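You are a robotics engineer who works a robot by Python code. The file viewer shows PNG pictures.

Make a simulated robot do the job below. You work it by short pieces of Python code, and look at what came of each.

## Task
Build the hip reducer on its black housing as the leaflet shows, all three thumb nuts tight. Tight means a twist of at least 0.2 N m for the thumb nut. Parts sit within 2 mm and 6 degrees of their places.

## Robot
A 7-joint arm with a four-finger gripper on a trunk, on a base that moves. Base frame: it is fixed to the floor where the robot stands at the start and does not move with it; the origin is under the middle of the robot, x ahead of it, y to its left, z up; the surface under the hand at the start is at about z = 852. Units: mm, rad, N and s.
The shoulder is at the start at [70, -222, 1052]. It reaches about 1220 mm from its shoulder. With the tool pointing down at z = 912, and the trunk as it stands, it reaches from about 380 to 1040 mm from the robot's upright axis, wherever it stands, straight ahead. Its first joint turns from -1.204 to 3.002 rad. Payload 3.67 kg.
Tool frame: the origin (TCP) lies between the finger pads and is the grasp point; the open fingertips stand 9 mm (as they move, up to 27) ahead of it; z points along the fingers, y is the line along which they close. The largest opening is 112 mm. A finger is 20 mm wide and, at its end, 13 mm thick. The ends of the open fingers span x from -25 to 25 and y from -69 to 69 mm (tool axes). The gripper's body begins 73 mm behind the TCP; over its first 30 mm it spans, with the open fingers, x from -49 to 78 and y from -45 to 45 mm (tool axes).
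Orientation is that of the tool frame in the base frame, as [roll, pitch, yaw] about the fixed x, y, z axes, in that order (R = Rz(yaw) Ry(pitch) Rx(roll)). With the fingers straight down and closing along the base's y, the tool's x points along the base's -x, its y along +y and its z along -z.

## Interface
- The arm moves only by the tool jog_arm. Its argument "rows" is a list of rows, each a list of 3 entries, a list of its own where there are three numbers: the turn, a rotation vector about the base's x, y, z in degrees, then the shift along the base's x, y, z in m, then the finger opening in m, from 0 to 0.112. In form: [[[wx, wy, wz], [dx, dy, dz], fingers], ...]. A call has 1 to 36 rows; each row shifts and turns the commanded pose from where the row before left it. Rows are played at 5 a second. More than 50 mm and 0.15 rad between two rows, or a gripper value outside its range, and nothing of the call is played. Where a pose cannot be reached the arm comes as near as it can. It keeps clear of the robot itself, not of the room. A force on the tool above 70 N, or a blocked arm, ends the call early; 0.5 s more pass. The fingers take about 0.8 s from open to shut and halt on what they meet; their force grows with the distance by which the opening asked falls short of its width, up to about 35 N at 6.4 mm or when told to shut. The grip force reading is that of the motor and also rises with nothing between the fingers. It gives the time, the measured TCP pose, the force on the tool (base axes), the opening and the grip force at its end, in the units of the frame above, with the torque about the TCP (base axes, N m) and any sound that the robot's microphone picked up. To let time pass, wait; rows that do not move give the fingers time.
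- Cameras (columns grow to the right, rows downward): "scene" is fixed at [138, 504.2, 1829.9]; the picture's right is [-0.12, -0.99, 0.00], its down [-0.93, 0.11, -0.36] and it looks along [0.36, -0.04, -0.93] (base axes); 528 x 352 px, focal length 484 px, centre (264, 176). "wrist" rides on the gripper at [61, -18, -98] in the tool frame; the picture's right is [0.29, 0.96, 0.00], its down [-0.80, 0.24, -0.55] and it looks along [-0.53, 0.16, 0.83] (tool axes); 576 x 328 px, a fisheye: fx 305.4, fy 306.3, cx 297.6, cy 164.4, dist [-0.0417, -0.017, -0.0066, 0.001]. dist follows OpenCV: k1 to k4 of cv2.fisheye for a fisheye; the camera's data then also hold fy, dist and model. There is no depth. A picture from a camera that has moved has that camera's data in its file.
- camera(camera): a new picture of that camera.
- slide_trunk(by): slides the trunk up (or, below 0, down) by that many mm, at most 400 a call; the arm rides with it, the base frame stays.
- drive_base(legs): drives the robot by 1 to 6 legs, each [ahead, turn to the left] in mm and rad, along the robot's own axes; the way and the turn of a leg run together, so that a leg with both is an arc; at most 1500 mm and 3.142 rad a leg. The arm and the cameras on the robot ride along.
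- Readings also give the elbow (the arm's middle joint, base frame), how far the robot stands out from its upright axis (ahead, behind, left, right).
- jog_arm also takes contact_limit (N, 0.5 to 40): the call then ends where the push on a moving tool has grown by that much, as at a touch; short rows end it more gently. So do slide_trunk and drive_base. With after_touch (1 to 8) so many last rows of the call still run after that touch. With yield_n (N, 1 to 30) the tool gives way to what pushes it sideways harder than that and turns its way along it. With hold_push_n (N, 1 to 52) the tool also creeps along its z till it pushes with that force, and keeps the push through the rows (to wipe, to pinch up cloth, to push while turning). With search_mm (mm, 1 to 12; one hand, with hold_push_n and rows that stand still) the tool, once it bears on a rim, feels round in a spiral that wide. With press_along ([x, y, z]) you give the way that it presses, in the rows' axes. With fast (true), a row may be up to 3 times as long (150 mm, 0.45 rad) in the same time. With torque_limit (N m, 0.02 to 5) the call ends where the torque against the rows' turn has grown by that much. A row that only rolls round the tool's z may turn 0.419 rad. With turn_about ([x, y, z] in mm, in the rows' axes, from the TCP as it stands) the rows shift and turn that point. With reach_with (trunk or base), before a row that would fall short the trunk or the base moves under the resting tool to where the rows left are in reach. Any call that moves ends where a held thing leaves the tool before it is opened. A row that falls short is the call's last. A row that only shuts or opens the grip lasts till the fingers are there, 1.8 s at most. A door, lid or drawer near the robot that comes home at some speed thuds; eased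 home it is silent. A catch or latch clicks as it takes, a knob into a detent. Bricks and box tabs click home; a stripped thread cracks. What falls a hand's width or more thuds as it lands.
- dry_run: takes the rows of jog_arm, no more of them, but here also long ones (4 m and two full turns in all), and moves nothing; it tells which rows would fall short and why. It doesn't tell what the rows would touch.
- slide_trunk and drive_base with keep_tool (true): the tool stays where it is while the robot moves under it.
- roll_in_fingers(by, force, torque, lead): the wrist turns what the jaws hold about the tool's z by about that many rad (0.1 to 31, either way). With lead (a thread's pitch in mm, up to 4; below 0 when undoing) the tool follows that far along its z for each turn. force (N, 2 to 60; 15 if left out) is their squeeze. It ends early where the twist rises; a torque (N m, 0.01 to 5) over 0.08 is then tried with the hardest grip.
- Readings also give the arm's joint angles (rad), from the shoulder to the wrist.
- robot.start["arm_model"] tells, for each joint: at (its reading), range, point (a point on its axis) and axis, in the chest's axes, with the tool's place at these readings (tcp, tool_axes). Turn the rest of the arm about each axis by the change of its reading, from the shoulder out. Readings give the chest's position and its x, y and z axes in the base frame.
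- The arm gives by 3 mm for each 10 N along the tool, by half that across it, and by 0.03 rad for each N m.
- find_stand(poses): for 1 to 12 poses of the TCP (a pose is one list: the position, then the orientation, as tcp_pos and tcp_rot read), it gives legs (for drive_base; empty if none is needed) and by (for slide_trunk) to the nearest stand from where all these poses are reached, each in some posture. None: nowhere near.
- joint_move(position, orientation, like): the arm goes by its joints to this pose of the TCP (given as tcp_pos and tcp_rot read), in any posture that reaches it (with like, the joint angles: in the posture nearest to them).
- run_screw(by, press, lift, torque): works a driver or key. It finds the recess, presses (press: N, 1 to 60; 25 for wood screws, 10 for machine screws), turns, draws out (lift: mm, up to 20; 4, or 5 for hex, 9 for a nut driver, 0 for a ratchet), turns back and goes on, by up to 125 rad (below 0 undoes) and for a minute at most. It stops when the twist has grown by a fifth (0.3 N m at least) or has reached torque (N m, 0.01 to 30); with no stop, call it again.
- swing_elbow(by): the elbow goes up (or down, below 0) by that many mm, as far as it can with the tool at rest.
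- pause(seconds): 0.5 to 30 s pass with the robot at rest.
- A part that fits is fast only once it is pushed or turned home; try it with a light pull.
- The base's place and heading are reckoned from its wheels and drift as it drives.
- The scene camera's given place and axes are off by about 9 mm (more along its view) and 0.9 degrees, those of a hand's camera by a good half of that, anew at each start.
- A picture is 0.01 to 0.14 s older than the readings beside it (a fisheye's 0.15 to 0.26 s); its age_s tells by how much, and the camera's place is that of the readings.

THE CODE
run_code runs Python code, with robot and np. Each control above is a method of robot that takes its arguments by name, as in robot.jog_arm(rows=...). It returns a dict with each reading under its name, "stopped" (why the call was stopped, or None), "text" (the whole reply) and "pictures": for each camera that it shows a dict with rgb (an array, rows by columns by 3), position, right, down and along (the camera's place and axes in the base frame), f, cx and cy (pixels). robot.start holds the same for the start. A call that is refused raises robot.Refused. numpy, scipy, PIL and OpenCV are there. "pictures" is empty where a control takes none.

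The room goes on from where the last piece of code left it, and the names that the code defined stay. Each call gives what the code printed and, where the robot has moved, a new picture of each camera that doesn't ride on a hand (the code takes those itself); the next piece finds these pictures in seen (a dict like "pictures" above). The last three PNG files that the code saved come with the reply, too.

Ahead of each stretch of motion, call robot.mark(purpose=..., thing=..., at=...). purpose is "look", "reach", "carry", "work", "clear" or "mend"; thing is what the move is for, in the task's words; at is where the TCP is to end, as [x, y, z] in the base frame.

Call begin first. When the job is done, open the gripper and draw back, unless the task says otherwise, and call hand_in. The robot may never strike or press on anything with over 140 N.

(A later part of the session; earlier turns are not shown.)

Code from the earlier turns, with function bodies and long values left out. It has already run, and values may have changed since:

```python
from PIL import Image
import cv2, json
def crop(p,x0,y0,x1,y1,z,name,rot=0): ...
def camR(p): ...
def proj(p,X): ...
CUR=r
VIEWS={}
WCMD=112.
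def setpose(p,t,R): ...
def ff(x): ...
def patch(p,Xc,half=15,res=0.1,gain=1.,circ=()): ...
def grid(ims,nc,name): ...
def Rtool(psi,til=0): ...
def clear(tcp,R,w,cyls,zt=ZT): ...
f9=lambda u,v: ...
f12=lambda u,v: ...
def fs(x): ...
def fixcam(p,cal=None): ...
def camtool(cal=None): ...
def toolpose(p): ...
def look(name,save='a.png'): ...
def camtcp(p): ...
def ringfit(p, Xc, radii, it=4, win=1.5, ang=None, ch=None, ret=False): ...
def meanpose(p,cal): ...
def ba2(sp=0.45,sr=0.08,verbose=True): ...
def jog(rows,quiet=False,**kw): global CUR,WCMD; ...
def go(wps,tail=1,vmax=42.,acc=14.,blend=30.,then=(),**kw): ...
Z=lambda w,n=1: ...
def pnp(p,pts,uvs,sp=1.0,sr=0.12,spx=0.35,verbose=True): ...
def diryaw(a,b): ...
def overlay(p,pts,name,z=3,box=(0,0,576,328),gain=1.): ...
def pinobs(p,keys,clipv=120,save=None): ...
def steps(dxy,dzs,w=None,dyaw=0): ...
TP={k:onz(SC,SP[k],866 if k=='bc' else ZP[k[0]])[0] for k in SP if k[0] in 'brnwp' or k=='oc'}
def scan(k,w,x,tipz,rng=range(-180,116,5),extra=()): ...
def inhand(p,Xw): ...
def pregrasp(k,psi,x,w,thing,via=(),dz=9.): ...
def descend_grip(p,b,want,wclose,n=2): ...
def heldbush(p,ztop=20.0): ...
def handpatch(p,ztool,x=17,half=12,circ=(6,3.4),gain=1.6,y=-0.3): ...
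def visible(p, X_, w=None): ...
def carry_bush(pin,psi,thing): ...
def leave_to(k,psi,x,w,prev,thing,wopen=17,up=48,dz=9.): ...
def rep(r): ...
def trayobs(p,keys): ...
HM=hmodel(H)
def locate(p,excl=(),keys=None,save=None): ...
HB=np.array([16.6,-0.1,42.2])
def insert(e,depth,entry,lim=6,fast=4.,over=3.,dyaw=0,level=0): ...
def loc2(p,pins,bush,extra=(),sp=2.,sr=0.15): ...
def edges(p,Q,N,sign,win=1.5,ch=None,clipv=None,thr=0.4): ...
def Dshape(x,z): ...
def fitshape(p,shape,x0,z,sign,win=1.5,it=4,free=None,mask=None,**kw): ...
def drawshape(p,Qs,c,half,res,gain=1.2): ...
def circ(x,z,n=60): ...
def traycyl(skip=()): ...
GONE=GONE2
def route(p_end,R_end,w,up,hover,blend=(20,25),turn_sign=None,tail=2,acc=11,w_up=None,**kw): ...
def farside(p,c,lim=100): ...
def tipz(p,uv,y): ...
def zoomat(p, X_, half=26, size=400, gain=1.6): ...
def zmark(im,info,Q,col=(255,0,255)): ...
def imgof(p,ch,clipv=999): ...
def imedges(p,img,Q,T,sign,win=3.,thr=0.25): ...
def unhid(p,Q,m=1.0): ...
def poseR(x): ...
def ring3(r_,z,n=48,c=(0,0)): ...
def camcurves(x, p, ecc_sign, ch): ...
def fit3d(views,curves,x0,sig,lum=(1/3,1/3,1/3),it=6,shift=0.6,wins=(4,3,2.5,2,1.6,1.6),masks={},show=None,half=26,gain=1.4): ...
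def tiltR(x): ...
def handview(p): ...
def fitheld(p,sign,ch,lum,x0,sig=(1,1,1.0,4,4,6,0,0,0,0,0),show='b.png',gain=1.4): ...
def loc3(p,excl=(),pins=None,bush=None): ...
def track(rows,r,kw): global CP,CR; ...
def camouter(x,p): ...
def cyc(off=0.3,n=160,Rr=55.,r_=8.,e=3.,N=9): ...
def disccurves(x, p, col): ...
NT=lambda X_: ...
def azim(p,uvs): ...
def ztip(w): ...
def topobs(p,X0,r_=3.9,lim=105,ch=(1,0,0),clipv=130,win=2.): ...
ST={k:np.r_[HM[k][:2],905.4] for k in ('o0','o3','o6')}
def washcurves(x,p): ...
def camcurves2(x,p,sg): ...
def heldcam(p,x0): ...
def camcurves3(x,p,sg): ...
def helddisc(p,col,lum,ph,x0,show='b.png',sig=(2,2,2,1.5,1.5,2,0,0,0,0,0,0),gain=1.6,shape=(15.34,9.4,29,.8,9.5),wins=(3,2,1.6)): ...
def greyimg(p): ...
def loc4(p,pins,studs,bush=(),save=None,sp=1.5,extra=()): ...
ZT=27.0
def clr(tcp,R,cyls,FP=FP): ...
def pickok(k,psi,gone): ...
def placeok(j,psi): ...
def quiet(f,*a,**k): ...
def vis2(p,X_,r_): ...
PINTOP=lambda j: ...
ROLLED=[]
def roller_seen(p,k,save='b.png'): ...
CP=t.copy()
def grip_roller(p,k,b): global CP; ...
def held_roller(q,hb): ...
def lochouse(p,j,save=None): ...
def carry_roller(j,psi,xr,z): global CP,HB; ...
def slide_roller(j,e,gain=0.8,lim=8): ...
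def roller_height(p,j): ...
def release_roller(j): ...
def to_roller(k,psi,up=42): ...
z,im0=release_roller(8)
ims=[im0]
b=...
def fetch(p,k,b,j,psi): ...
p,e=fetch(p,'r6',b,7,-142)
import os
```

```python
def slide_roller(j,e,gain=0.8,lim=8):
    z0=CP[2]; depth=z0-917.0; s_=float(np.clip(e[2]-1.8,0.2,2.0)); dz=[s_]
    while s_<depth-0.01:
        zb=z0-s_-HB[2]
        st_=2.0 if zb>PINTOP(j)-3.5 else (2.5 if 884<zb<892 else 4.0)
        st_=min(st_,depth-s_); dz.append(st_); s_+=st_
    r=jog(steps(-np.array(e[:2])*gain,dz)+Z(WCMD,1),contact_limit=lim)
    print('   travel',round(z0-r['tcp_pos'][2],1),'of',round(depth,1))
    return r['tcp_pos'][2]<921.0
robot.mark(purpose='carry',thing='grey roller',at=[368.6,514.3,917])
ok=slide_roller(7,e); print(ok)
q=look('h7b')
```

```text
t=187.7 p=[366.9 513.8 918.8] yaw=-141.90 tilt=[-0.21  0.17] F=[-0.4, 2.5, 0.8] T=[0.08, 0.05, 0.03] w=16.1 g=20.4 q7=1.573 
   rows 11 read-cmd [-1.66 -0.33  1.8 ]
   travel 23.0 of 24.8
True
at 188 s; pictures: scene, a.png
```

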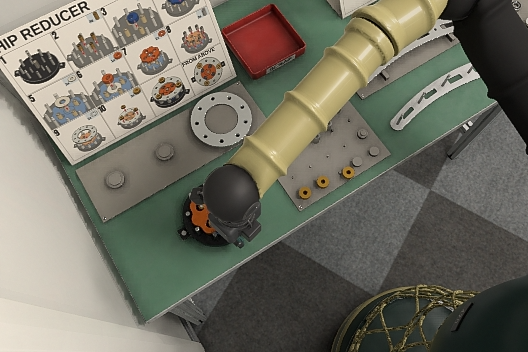

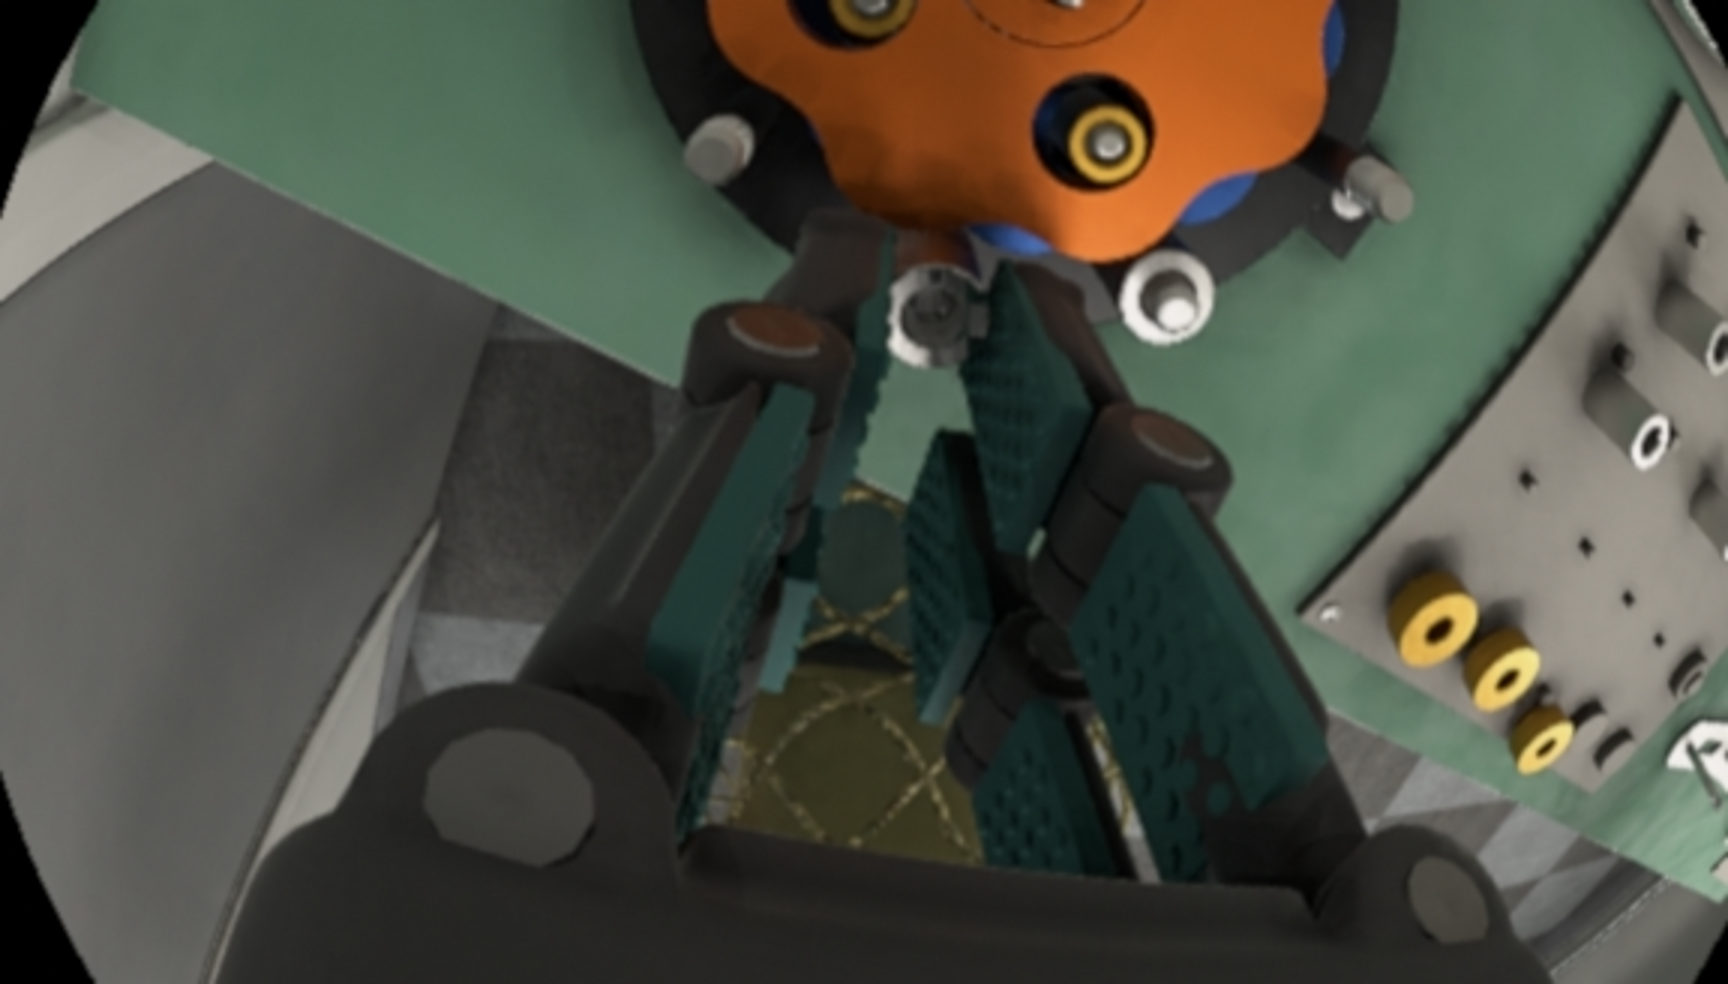

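```python
z,im=release_roller(7)
grid([im],1,'c.png')
if z<892.5:
    print(pickok('r0',-170,GONE),placeok(6,-175))
    p=to_roller('r0',-170); b,im2=roller_seen(p,'r0'); grid([im,im2],2,'c.png'); crop(p,0,0,576,328,2,'a.png')
```

```text
roller top 889.5
20.897025833732748 5.130944010805392
t=191.2 p=[498.8 390.  918.3] yaw=-169.80 tilt=[ 0.3  -0.04] F=[0.2, -0.3, -0.5] T=[-0.01, -0.01, -0.01] w=22.0 g=0.1 q7=1.88 {'mean force': [0.05, 0.2, 0.1]}
   rows 12 read-cmd [ 0.7  -0.47  3.5 ]
pnp [-0.73  0.24 -1.29 -0.05  0.05  0.02] res [0.3, -0.2, 0.2, 0.5, -0.9, -0.4, -0.0, -0.1, 0.1, 0.4]
   r0 ['n0', 'n2', 'r3', 'r4', 'r5'] coarse [-0.4  0.2] fine [-0.76 -0.01] [3.82 8.45] 0.11 68 in hand [16.82 -0.17 37.34]
at 191 s; pictures: scene, c.png, a.png
```

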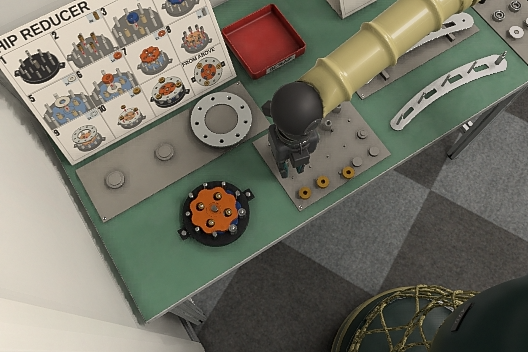

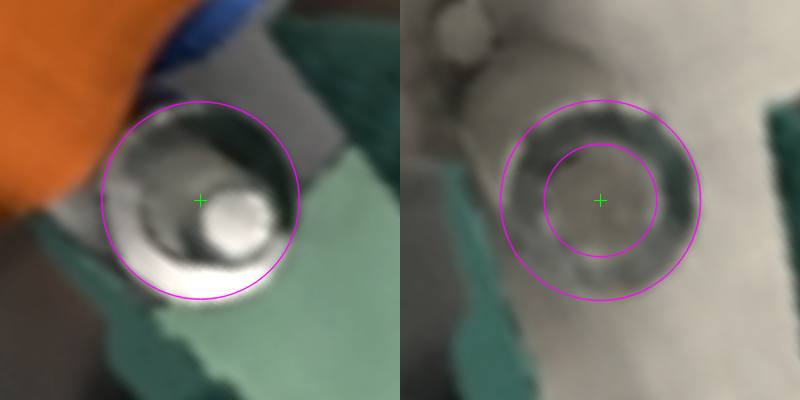

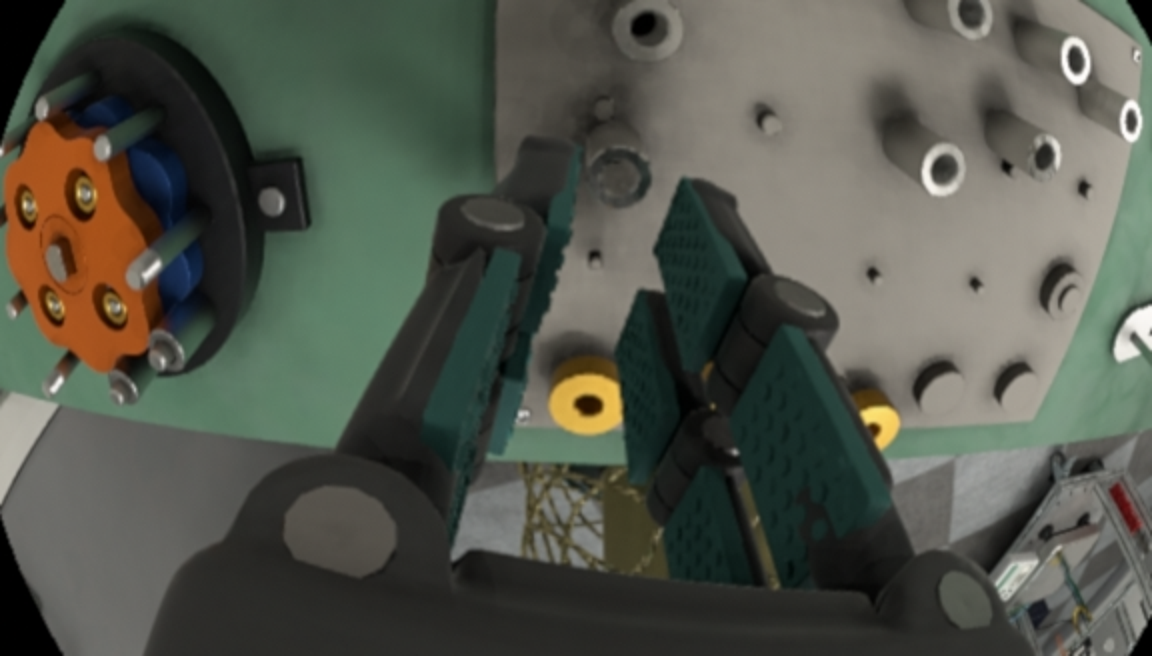

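```python
print(PINTOP(6))
p,e=fetch(p,'r0',b,6,-175)
```

```text
906.5
t=192.9 p=[499.4 390.6 899. ] yaw=-169.92 tilt=[ 0.3  -0.04] F=[-0.2, -0.6, -0.3] T=[-0.01, -0.05, -0.01] w=16.0 g=22.0 q7=1.89 {'mean force': [-0.22, 0.19, 0.37]}
   rows 7 read-cmd [1.71 0.23 0.34]
pnp [-0.99 -0.08 -0.42 -0.06  0.13  0.01] res [0.6, 0.4, 0.1, -0.0, -1.0, -0.3, -0.0, 0.3]
   by tray [15.98  0.19 18.93] ['n2', 'r1', 'r3', 'r5']
   by ring x 15.9 0.37 94
t=195.7 p=[356.3 560.1 956.1] yaw=-174.90 tilt=[ 0.03 -0.38] F=[-0.6, 0.5, 0.3] T=[0.03, 0.01, -0.01] w=16.0 g=22.1 q7=2.087 {'mean force': [-0.16, 0.67, -0.25]}
   rows 13 read-cmd [0.14 1.05 0.17]
pnp [ 0.21 -0.12  0.16  0.01 -0.01  0.13] res [0.3, 0.3, -0.6, 0.2, 0.3, -3.0]
   used ['o5', 'i2', 'i3'] []
   e [0.46 0.42 5.13] t-CP [0.43 0.48 0.11] tilt [ 0.02 -0.33]
   by ring x 16.6 0.32 98
at 196 s; pictures: scene, a.png, b.png
```

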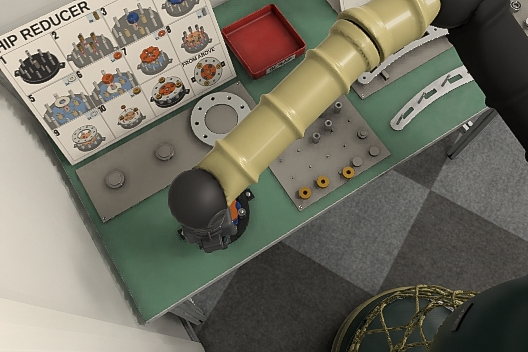

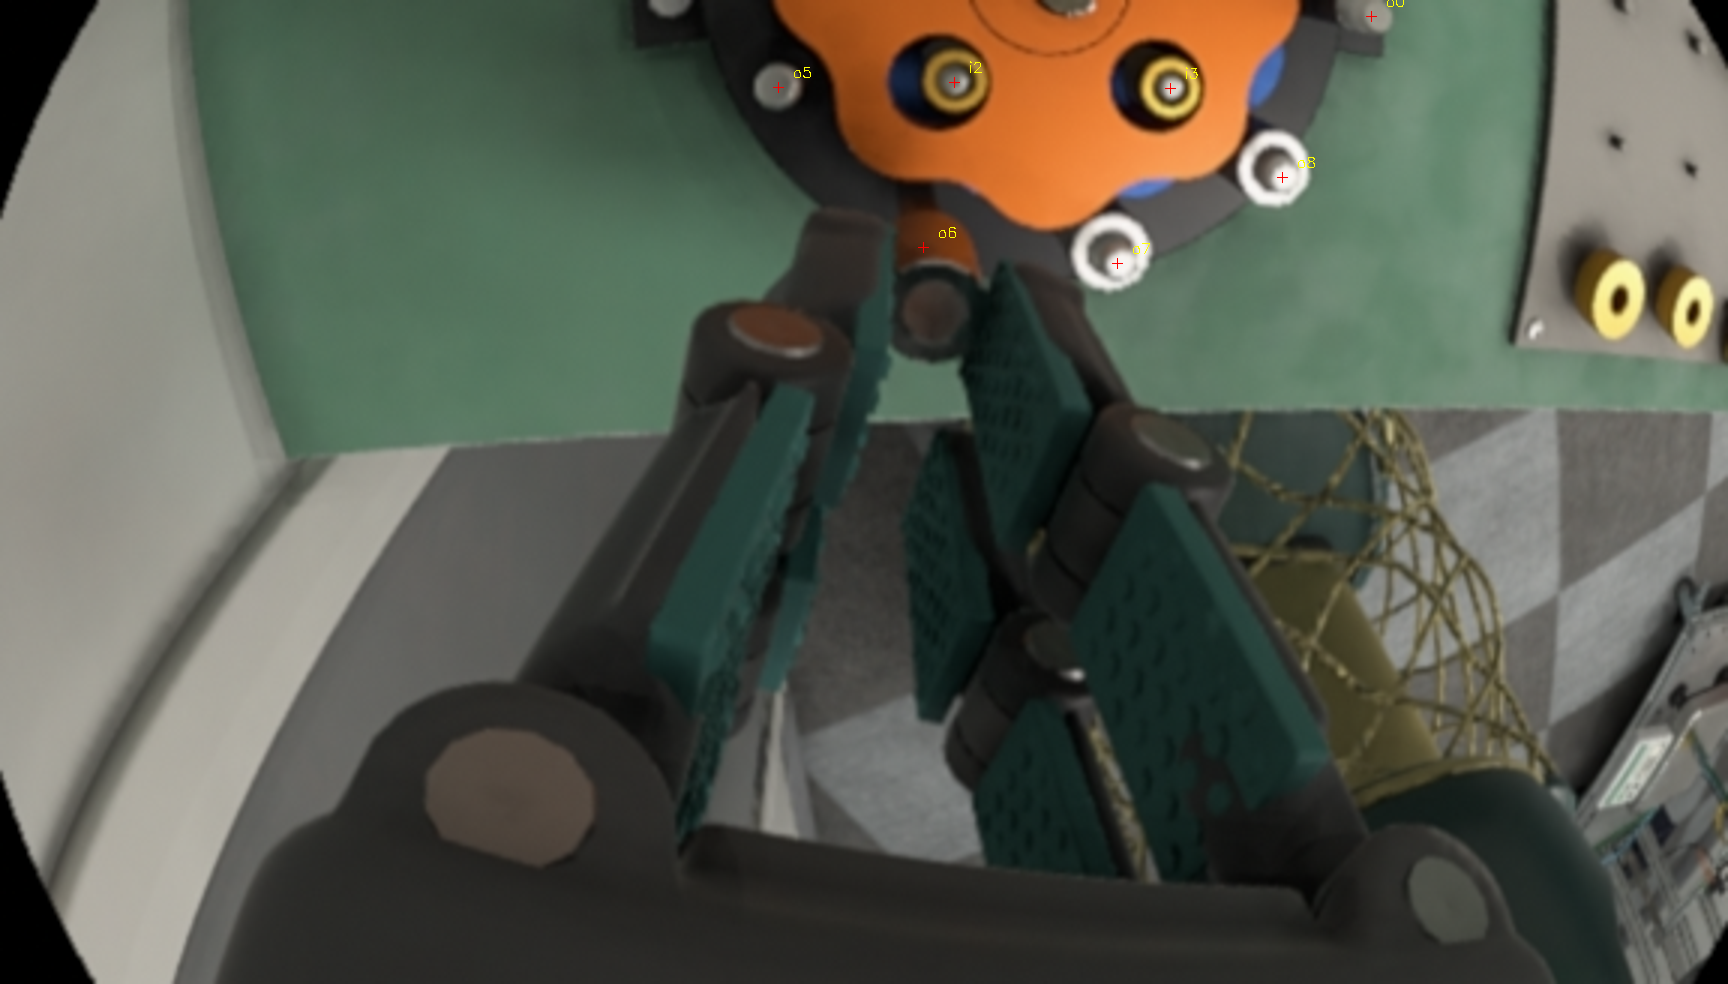

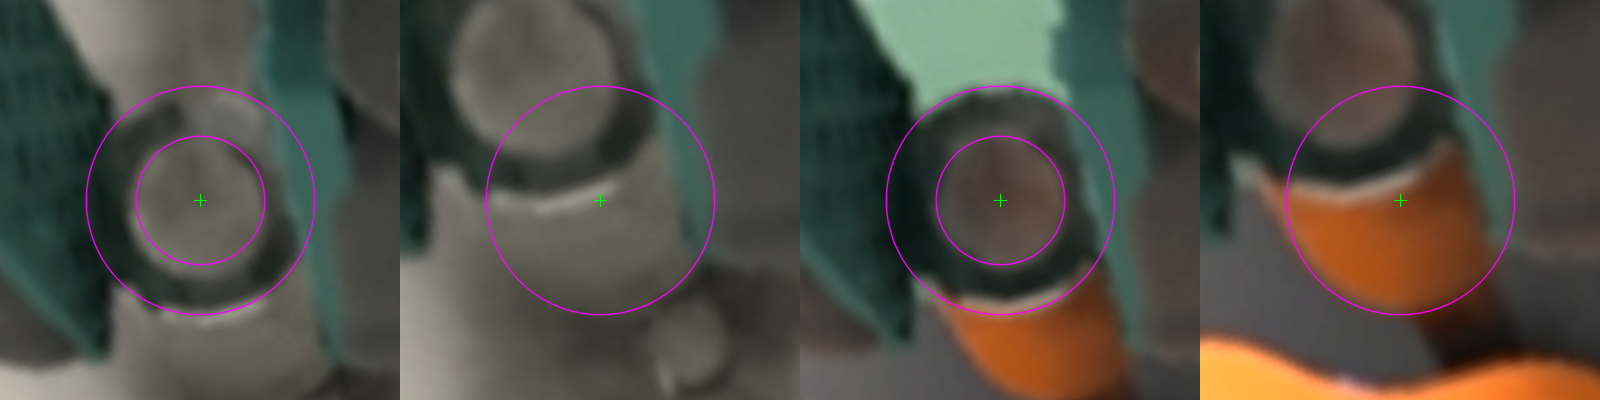

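```python
ims=[handpatch(VIEWS[n],z_,x=16,y=0,half=14,circ=(8,4.5),gain=1.8) for n,z_ in (('gr6',17.66),('h7_',17.66),('gr0',18.93),('h6_',18.93))]
ims2=[np.array(Image.fromarray(np.clip(VIEWS[n]['rgb'][55:135,270:350]*1.7,0,255).astype(np.uint8)).resize((400,400),Image.BICUBIC)) for n in ('gr6','h7_','gr0','h6_')]
grid(ims+ims2,4,'b.png'); print(HB)
```

```text
[15.94 -0.25 44.43]
at 196 s; pictures: b.png
```

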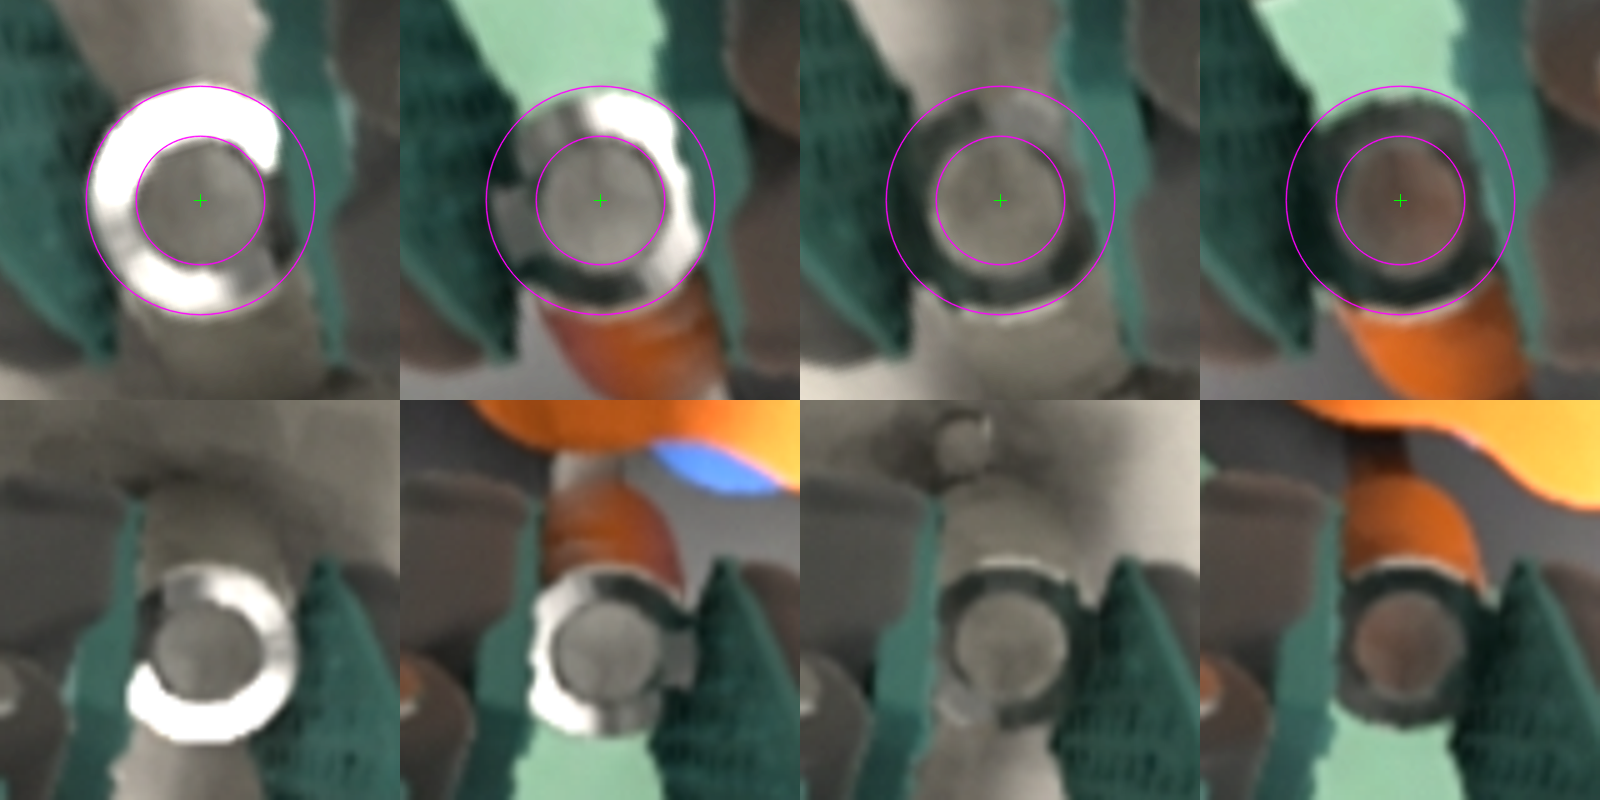

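```python
HB[0]=16.1; t,R=toolpose(p); e=t+R@HB-np.r_[HM['o6'][:2],PINTOP(6)]; print(e)
def nxt(j,k,psi):
    global p,b
    z,im=release_roller(j); grid([im],1,'c.png')
    if z<892.5 and k:
        assert pickok(k,psi,GONE)>2.5
        p=to_roller(k,psi); b,im2=roller_seen(p,k); grid([im,im2],2,'c.png'); crop(p,0,0,576,328,2,'a.png')
ok=slide_roller(6,e); print(ok)
if ok: nxt(6,'r3',-190)
else: q=look('h6b')
```

```text
[0.62 0.44 5.13]
t=198.8 p=[356.2 559.5 917. ] yaw=-174.96 tilt=[-0.17  0.01] F=[-1.6, 1.7, 0.1] T=[0.01, 0.02, 0.02] w=16.0 g=21.6 q7=2.105 
   rows 15 read-cmd [0.09 0.16 0.  ]
   travel 39.1 of 39.1
True
   roller top 889.75
t=202.9 p=[545.5 320.5 912.5] yaw=169.86 tilt=[0.18 0.  ] F=[-0.3, -0.4, 0.8] T=[0.0, -0.03, 0.0] w=22.2 g=0.0 q7=2.14 {'mean force': [-0.15, -0.35, 0.03]}
   rows 15 read-cmd [ 1.54 -1.15 -2.3 ]
pnp [-0.18 -0.15  0.72 -0.05  0.11 -0.02] res [0.1, 0.5, 0.0, -0.3, -0.1, 0.0]
   r3 ['n1', 'r1', 'r5'] coarse [ 0.6 -0.4] fine [ 0.1  -0.38] [3.84 8.29] 0.14 75 in hand [16.48 -1.04 33.79]
at 203 s; pictures: scene, c.png, a.png
```

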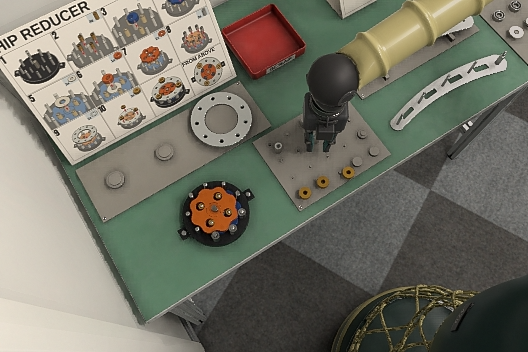

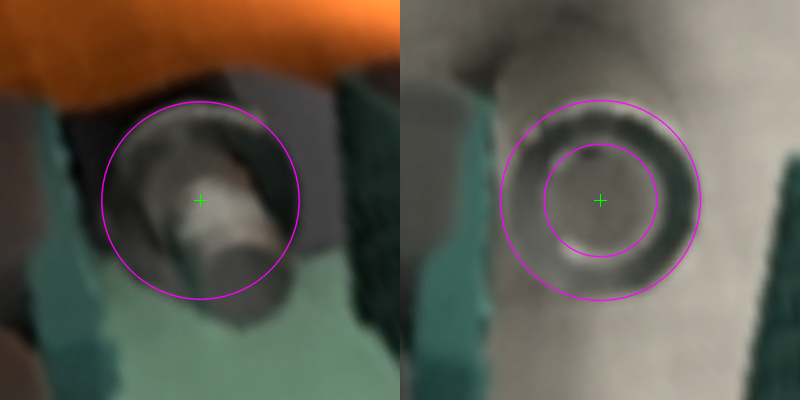

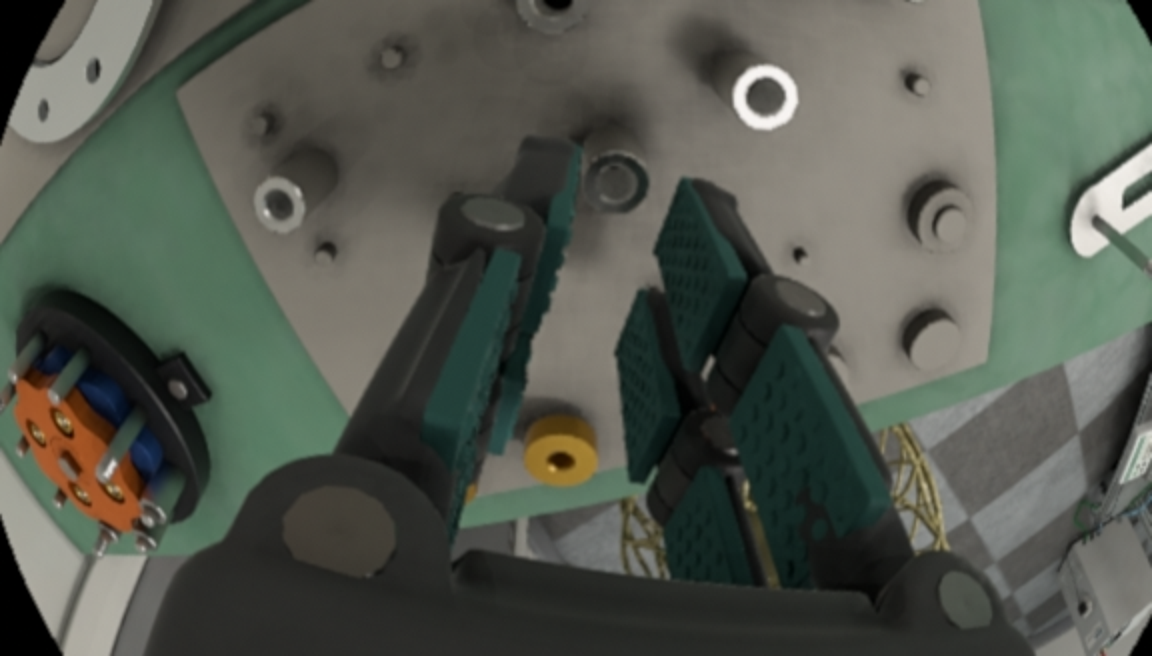

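```python
print(placeok(5,-200))
p,e=fetch(p,'r3',b,5,-200)
```

```text
5.38539395179119
t=204.7 p=[545.7 322.2 899.3] yaw=169.86 tilt=[ 0.04 -0.1 ] F=[-0.6, -0.2, 0.3] T=[-0.01, 0.0, -0.01] w=15.5 g=20.1 q7=2.149 {'mean force': [0.33, 0.22, 0.17]}
   rows 7 read-cmd [ 1.76  0.34 -0.72]
pnp [-1.23  0.01  0.46 -0.03  0.07 -0.02] res [0.3, 0.1, -0.1, -0.2, -0.1, 0.2]
   by tray [17.53 -0.14 20.19] ['n1', 'r1', 'r5']
   by ring x 17.66 0.52 99
t=208.2 p=[369.5 600.  949.9] yaw=160.18 tilt=[0.25 0.01] F=[0.5, 0.3, 0.7] T=[0.0, -0.02, 0.02] w=15.5 g=20.9 q7=2.443 {'mean force': [0.04, 0.27, 0.12]}
   rows 16 read-cmd [-2.39 -0.24  2.51]
pnp [ 0.91 -1.18  0.67 -0.06 -0.03 -0.13] res [0.1, -0.1, -1.5, -0.6, 0.7, 1.4]
   used ['o4', 'i2', 'i3'] []
   e [-1.29 -1.43  7.19] t-CP [-1.1  -1.38  1.75] tilt [ 0.21 -0.02]
   by ring x 17.93 0.24 99
at 208 s; pictures: scene, a.png, b.png
```

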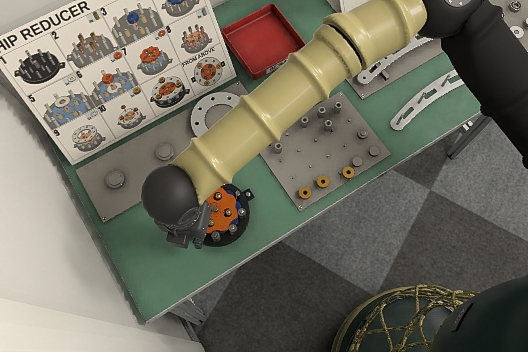

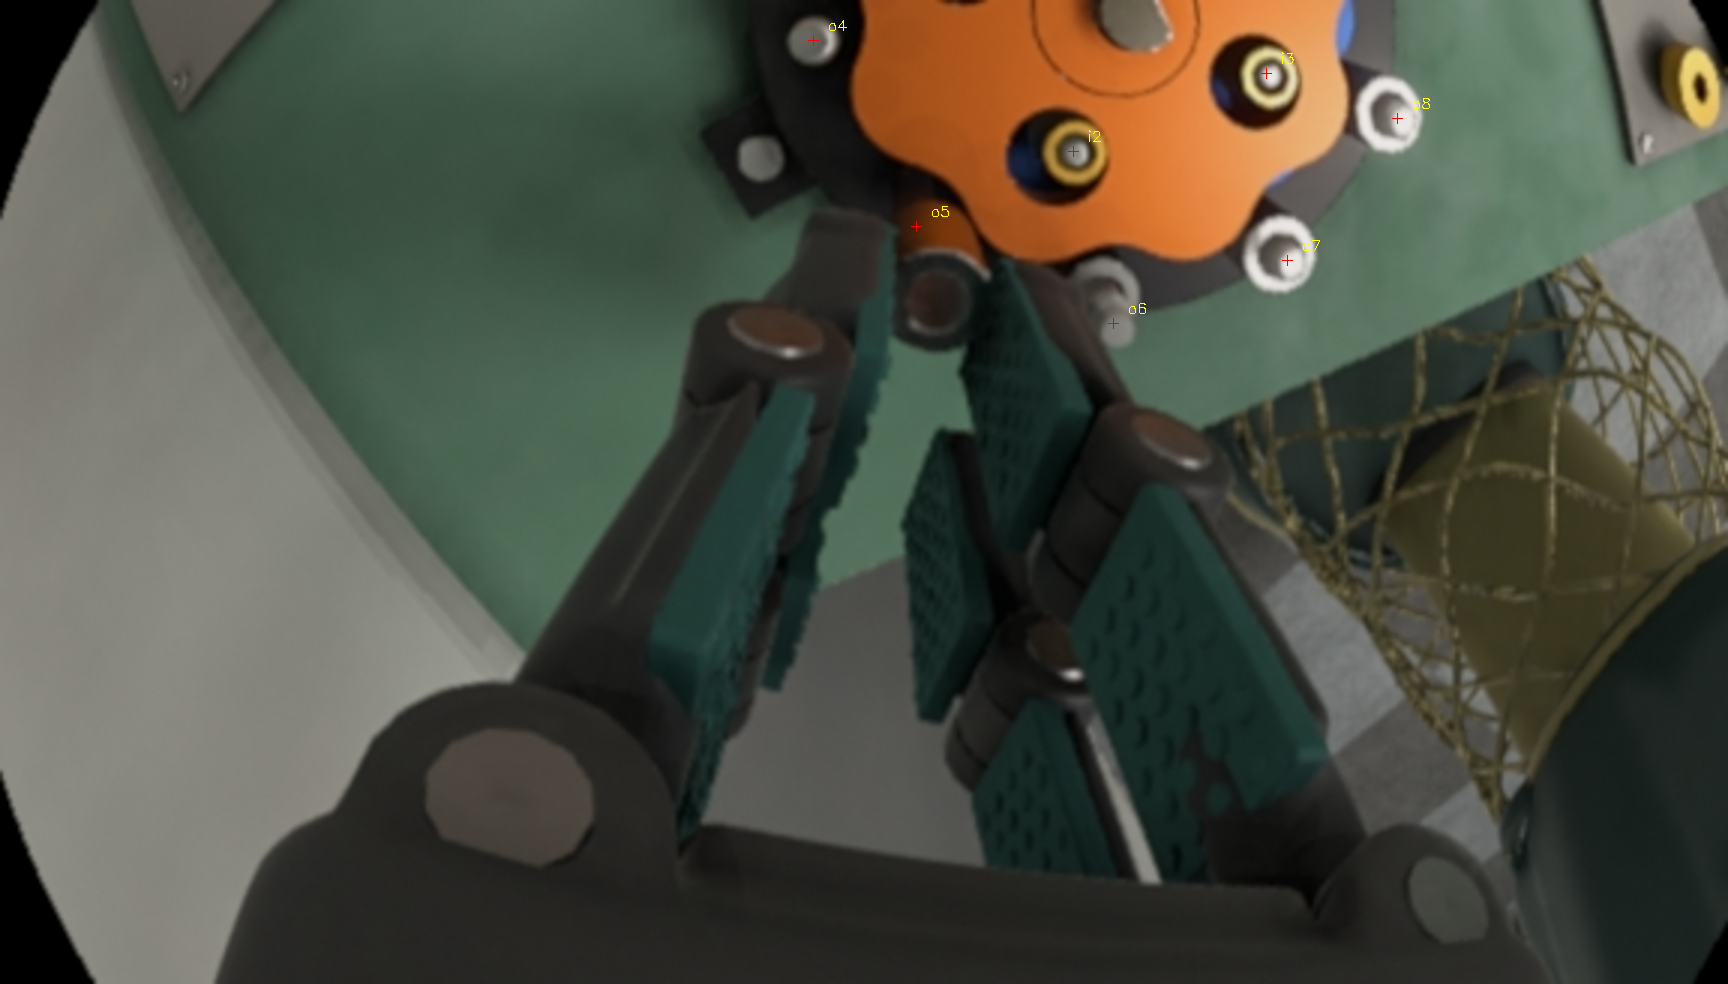

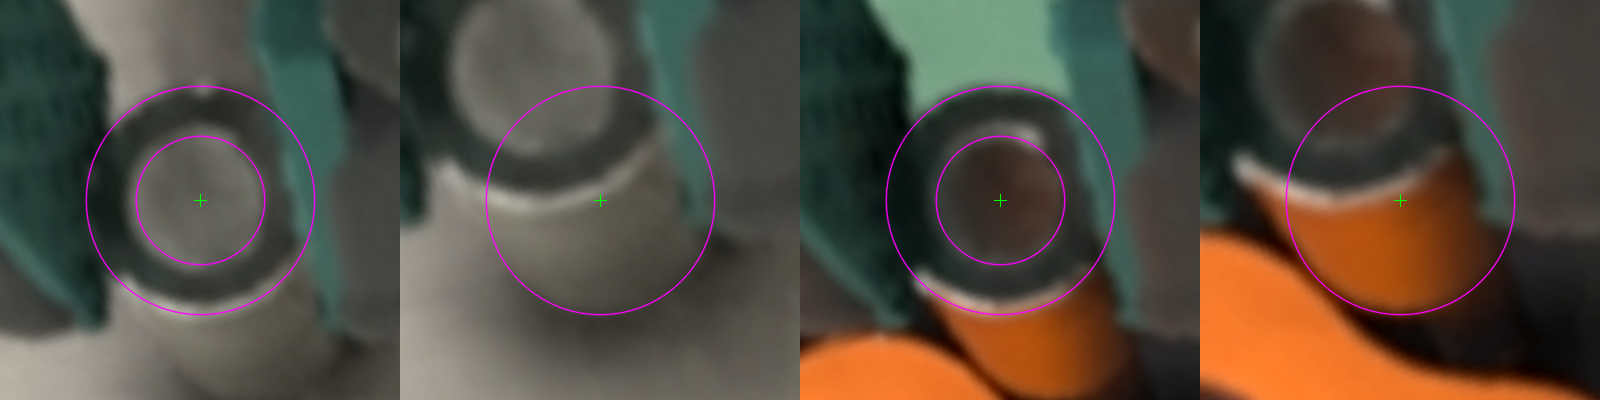

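```python
def lmshow(p,keys,name='c.png'):
    ims=[]
    for k in keys:
        X_=ST[k] if k in ST else HM[k]
        im=patch(p,X_,10,.05,1.1,(3.1 if k[0]=='i' else 4.0,)); cv2.putText(im,k,(5,20),0,0.7,(255,255,0),2); ims.append(im)
    grid(ims,min(4,len(ims)),name)
lmshow(p,['o4','i2','i3','o6','o7','o8'])
print(HM,ST)
```

```text
{'o0': array([448.95, 504.69, 904.01]), 'o1': array([476.01, 530.77, 895.73]), 'o2': array([479.97, 568.15, 895.73]), 'o3': array([458.98, 599.32, 904.01]), 'o4': array([422.86, 609.71, 895.73]), 'o5': array([388.52, 594.46, 895.73]), 'o6': array([372.01, 560.69, 904.01]), 'o7': array([381.07, 524.22, 895.73]), 'o8': array([411.46, 502.1 , 895.73]), 'i0': array([453.72, 544.48, 887.89]), 'i1': array([437.07, 581.98, 887.89]), 'i2': array([399.57, 565.32, 887.89]), 'i3': array([416.23, 527.83, 887.89])} {'o0': array([448.95, 504.69, 905.4 ]), 'o3': array([458.98, 599.32, 905.4 ]), 'o6': array([372.01, 560.69, 905.4 ])}
at 208 s; pictures: c.png
```

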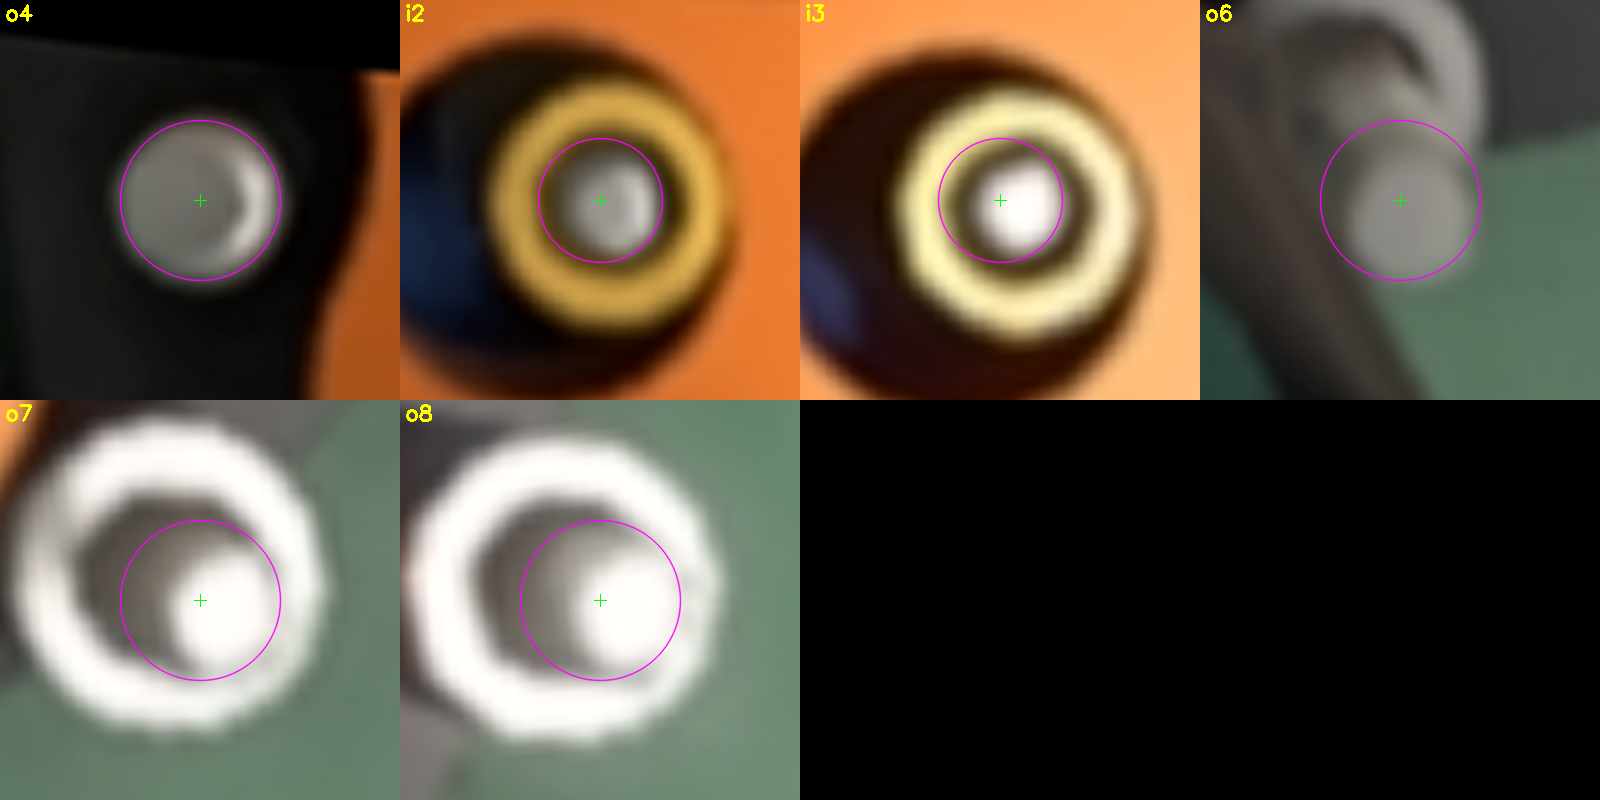

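```python
def lochouse(p,j,save=None,verbose=True):
    fixcam(p); t0=p['position'].copy(); R0_=camR(p)
    for it in range(3):
        g=greyimg(p); pts=[];uv=[];used=[]
        keys=[k for k in HM if k[0]=='o' and k not in('o0','o3','o6','o%d'%j) and int(k[1]) not in ROLLED and vis2(p,HM[k],4.5)]
        oo=quiet(pinobs,g,keys)
        for k in oo: pts+=[HM[k]]*2; uv+=[oo[k]]*2; used+=[k]*2
        for k in [k for k in ST if k!='o%d'%j and int(k[1]) not in ROLLED and vis2(p,ST[k],5)]: pts.append(ST[k]); uv.append(topobs(g,ST[k])[0]); used.append(k)
        for k in ('i0','i1','i2','i3'):
            X0=np.r_[HM[k][:2],888.3]
            if vis2(p,X0,6.5):
                res=ringfit(p,X0,[(5.9,-1),(3.7,1)],ch=[0.5,0.7,-0.6],win=1.8 if it==0 else 1.2); pts.append(X0); uv.append(proj(p,res[0])[0]); used.append(k)
        for i in ROLLED:
            X0=np.r_[HM['o%d'%i][:2],890.2]
            if i!=j and vis2(p,X0,8.5):
                x,e_,n_=fitshape(g,circ,[X0[0],X0[1],7.9],X0[2],-1,win=1.8 if it==0 else 1.2,ch=(1,0,0),thr=1.5)
                if n_>25 and 7.3<x[2]<8.6 and e_<0.25: pts.append(X0); uv.append(proj(p,np.r_[x[:2],X0[2]])[0]); used.append('R%d'%i)
        setpose(p,t0,R0_); pnp(p,pts,uv,sp=1.5,sr=.12,spx=0.5,verbose=it==2)
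    print('   used',used)
    if save: overlay(p,HM,save)
    return toolpose(p)
t,R=lochouse(p,5); lmshow(p,['o4','i2','i3','o6','o7','o8']); print(HB, t+R@HB-np.r_[HM['o5'][:2],PINTOP(5)])
```

```text
pnp [ 0.84 -1.18 -1.1  -0.   -0.01 -0.01] res [0.1, -0.1, 0.1, -0.1, 0.0, 0.5, 0.2, -0.4, -0.3, 0.1, -0.1, 0.0]
   used ['o4', 'o4', 'i2', 'i3', 'R8', 'R7']
[17.6  -0.25 45.69] [-1.38 -1.39  5.43]
at 208 s; pictures: c.png
```

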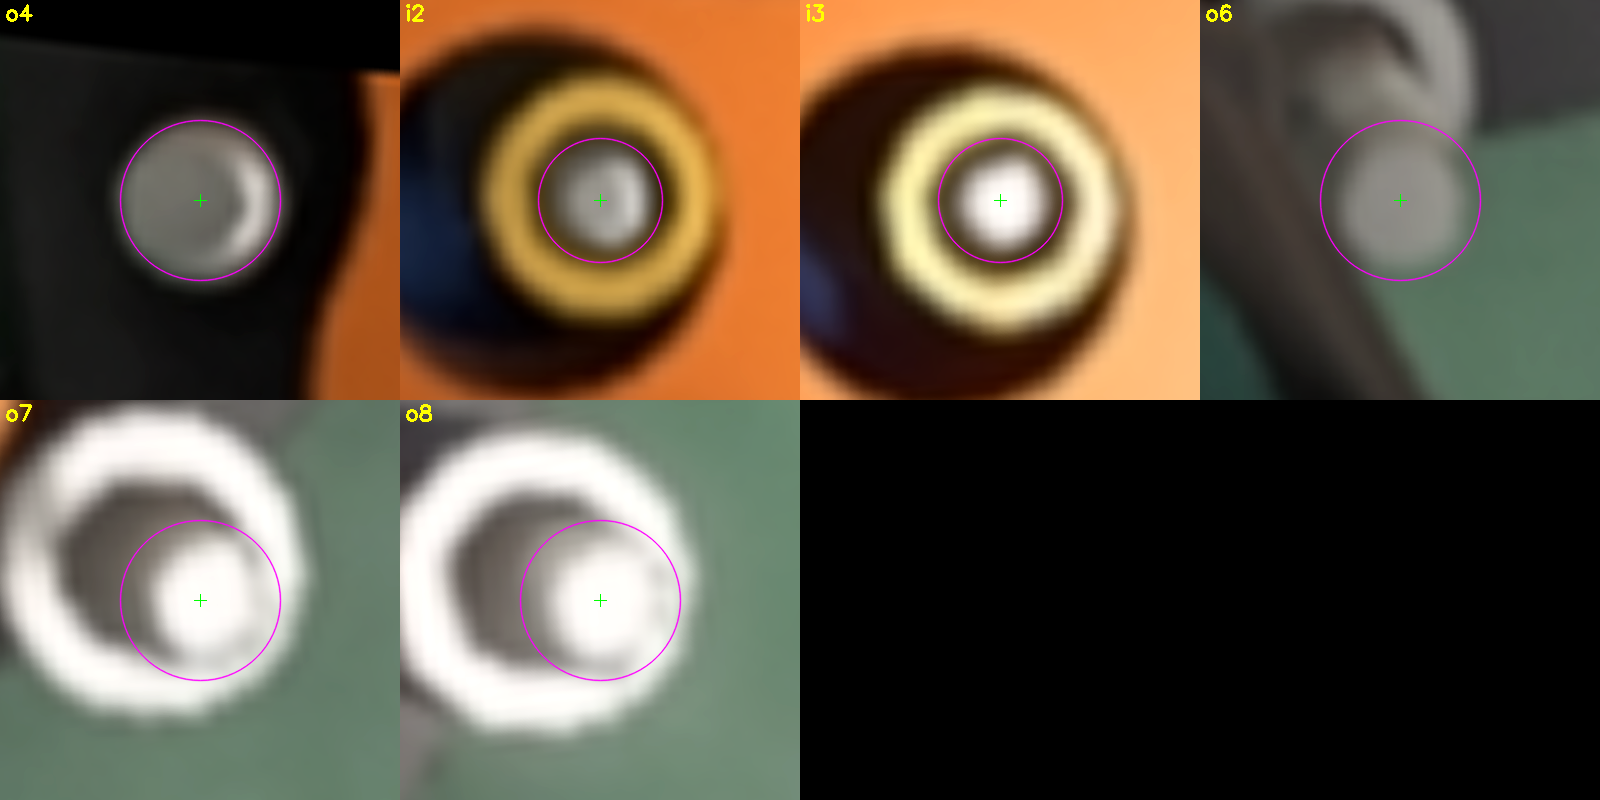

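```python
e=t+R@HB-np.r_[HM['o5'][:2],PINTOP(5)]; CP=t.copy()
print(pickok('r8',-100,GONE), placeok(0,-66))
ok=slide_roller(5,e,gain=0.9); print(ok)
if ok: nxt(5,'r8',-100)
else: q=look('h5b')
```

```text
18.93426209970725 4.3127088655176085
t=210.8 p=[371.7 600.6 918. ] yaw=160.06 tilt=[-0.05 -0.14] F=[-6.2, -3.9, 0.1] T=[-0.11, 0.11, -0.12] w=15.5 g=19.8 q7=2.449 
   rows 12 read-cmd [0.11 0.57 1.  ]
   travel 29.8 of 30.8
True
   roller top 889.25
t=216.9 p=[626.1 242.3 913.8] yaw=-100.30 tilt=[-0.09  0.31] F=[0.1, 0.0, -0.2] T=[0.01, -0.02, 0.01] w=21.7 g=0.0 q7=0.405 {'mean force': [0.06, -0.03, 0.08]}
   rows 21 read-cmd [ 1.06  3.06 -1.  ]
pnp [0.01 0.58 0.53 0.01 0.03 0.02] res [-0.1, 0.1, 0.0, -0.1]
   r8 ['n2', 'r5'] coarse [-0.2  0. ] fine [-0.22 -0.09] [4.07 8.36] 0.06 72 in hand [14.14 -0.5  34.5 ]
at 217 s; pictures: scene, c.png, a.png
```

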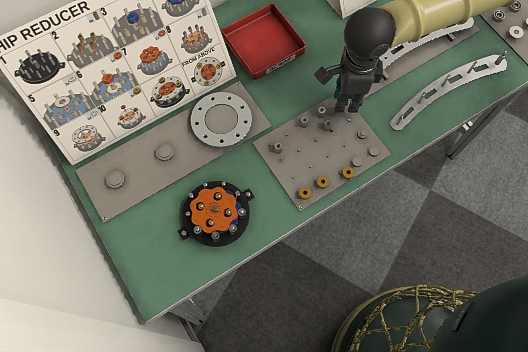

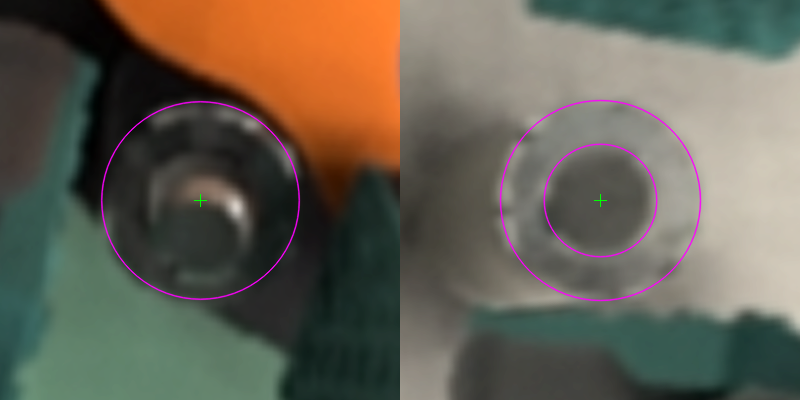

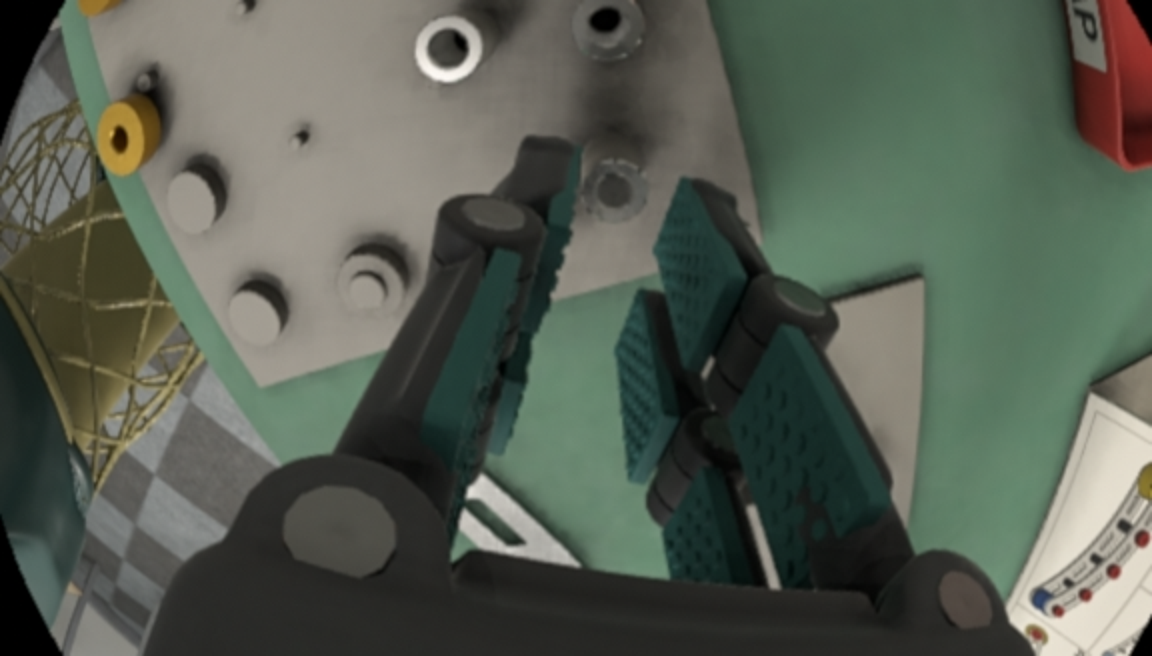

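```python
p,e=fetch(p,'r8',b,0,-66)
```

```text
t=218.5 p=[624.6 239.  898.9] yaw=-100.07 tilt=[-0.11  0.25] F=[0.7, 0.5, 1.3] T=[0.0, 0.01, 0.0] w=15.9 g=16.6 q7=0.407 {'mean force': [0.05, -0.08, 0.56]}
   rows 7 read-cmd [ 0.02  0.96 -0.84]
pnp [-0.67  0.93  0.47  0.02  0.04 -0.03] res [-0.1, -0.1]
   by tray [16.79  0.73 19.81] ['n2']
   by ring x 16.99 0.34 98
t=221.6 p=[456.2 488.3 958.8] yaw=-66.04 tilt=[ 0.28 -0.13] F=[0.3, 0.0, 0.4] T=[0.01, 0.01, 0.04] w=15.9 g=16.8 q7=0.115 {'mean force': [-0.29, 0.18, -0.42]}
   rows 15 read-cmd [ 0.15 -1.06  1.99]
pnp [-0.17  0.1  -0.49  0.    0.   -0.04] res [0.2, 0.0, 0.2, 0.0, -0.1, 0.1, -0.1, 0.1, -0.3, 0.1, 0.0, -0.4]
   used ['o1', 'o1', 'o2', 'o2', 'i0', 'R8']
   e [-0.21 -1.1   6.01] t-CP [-0.46 -0.81  0.79] tilt [ 0.27 -0.17]
   by ring x 17.23 0.22 99
at 222 s; pictures: scene, a.png, b.png
```

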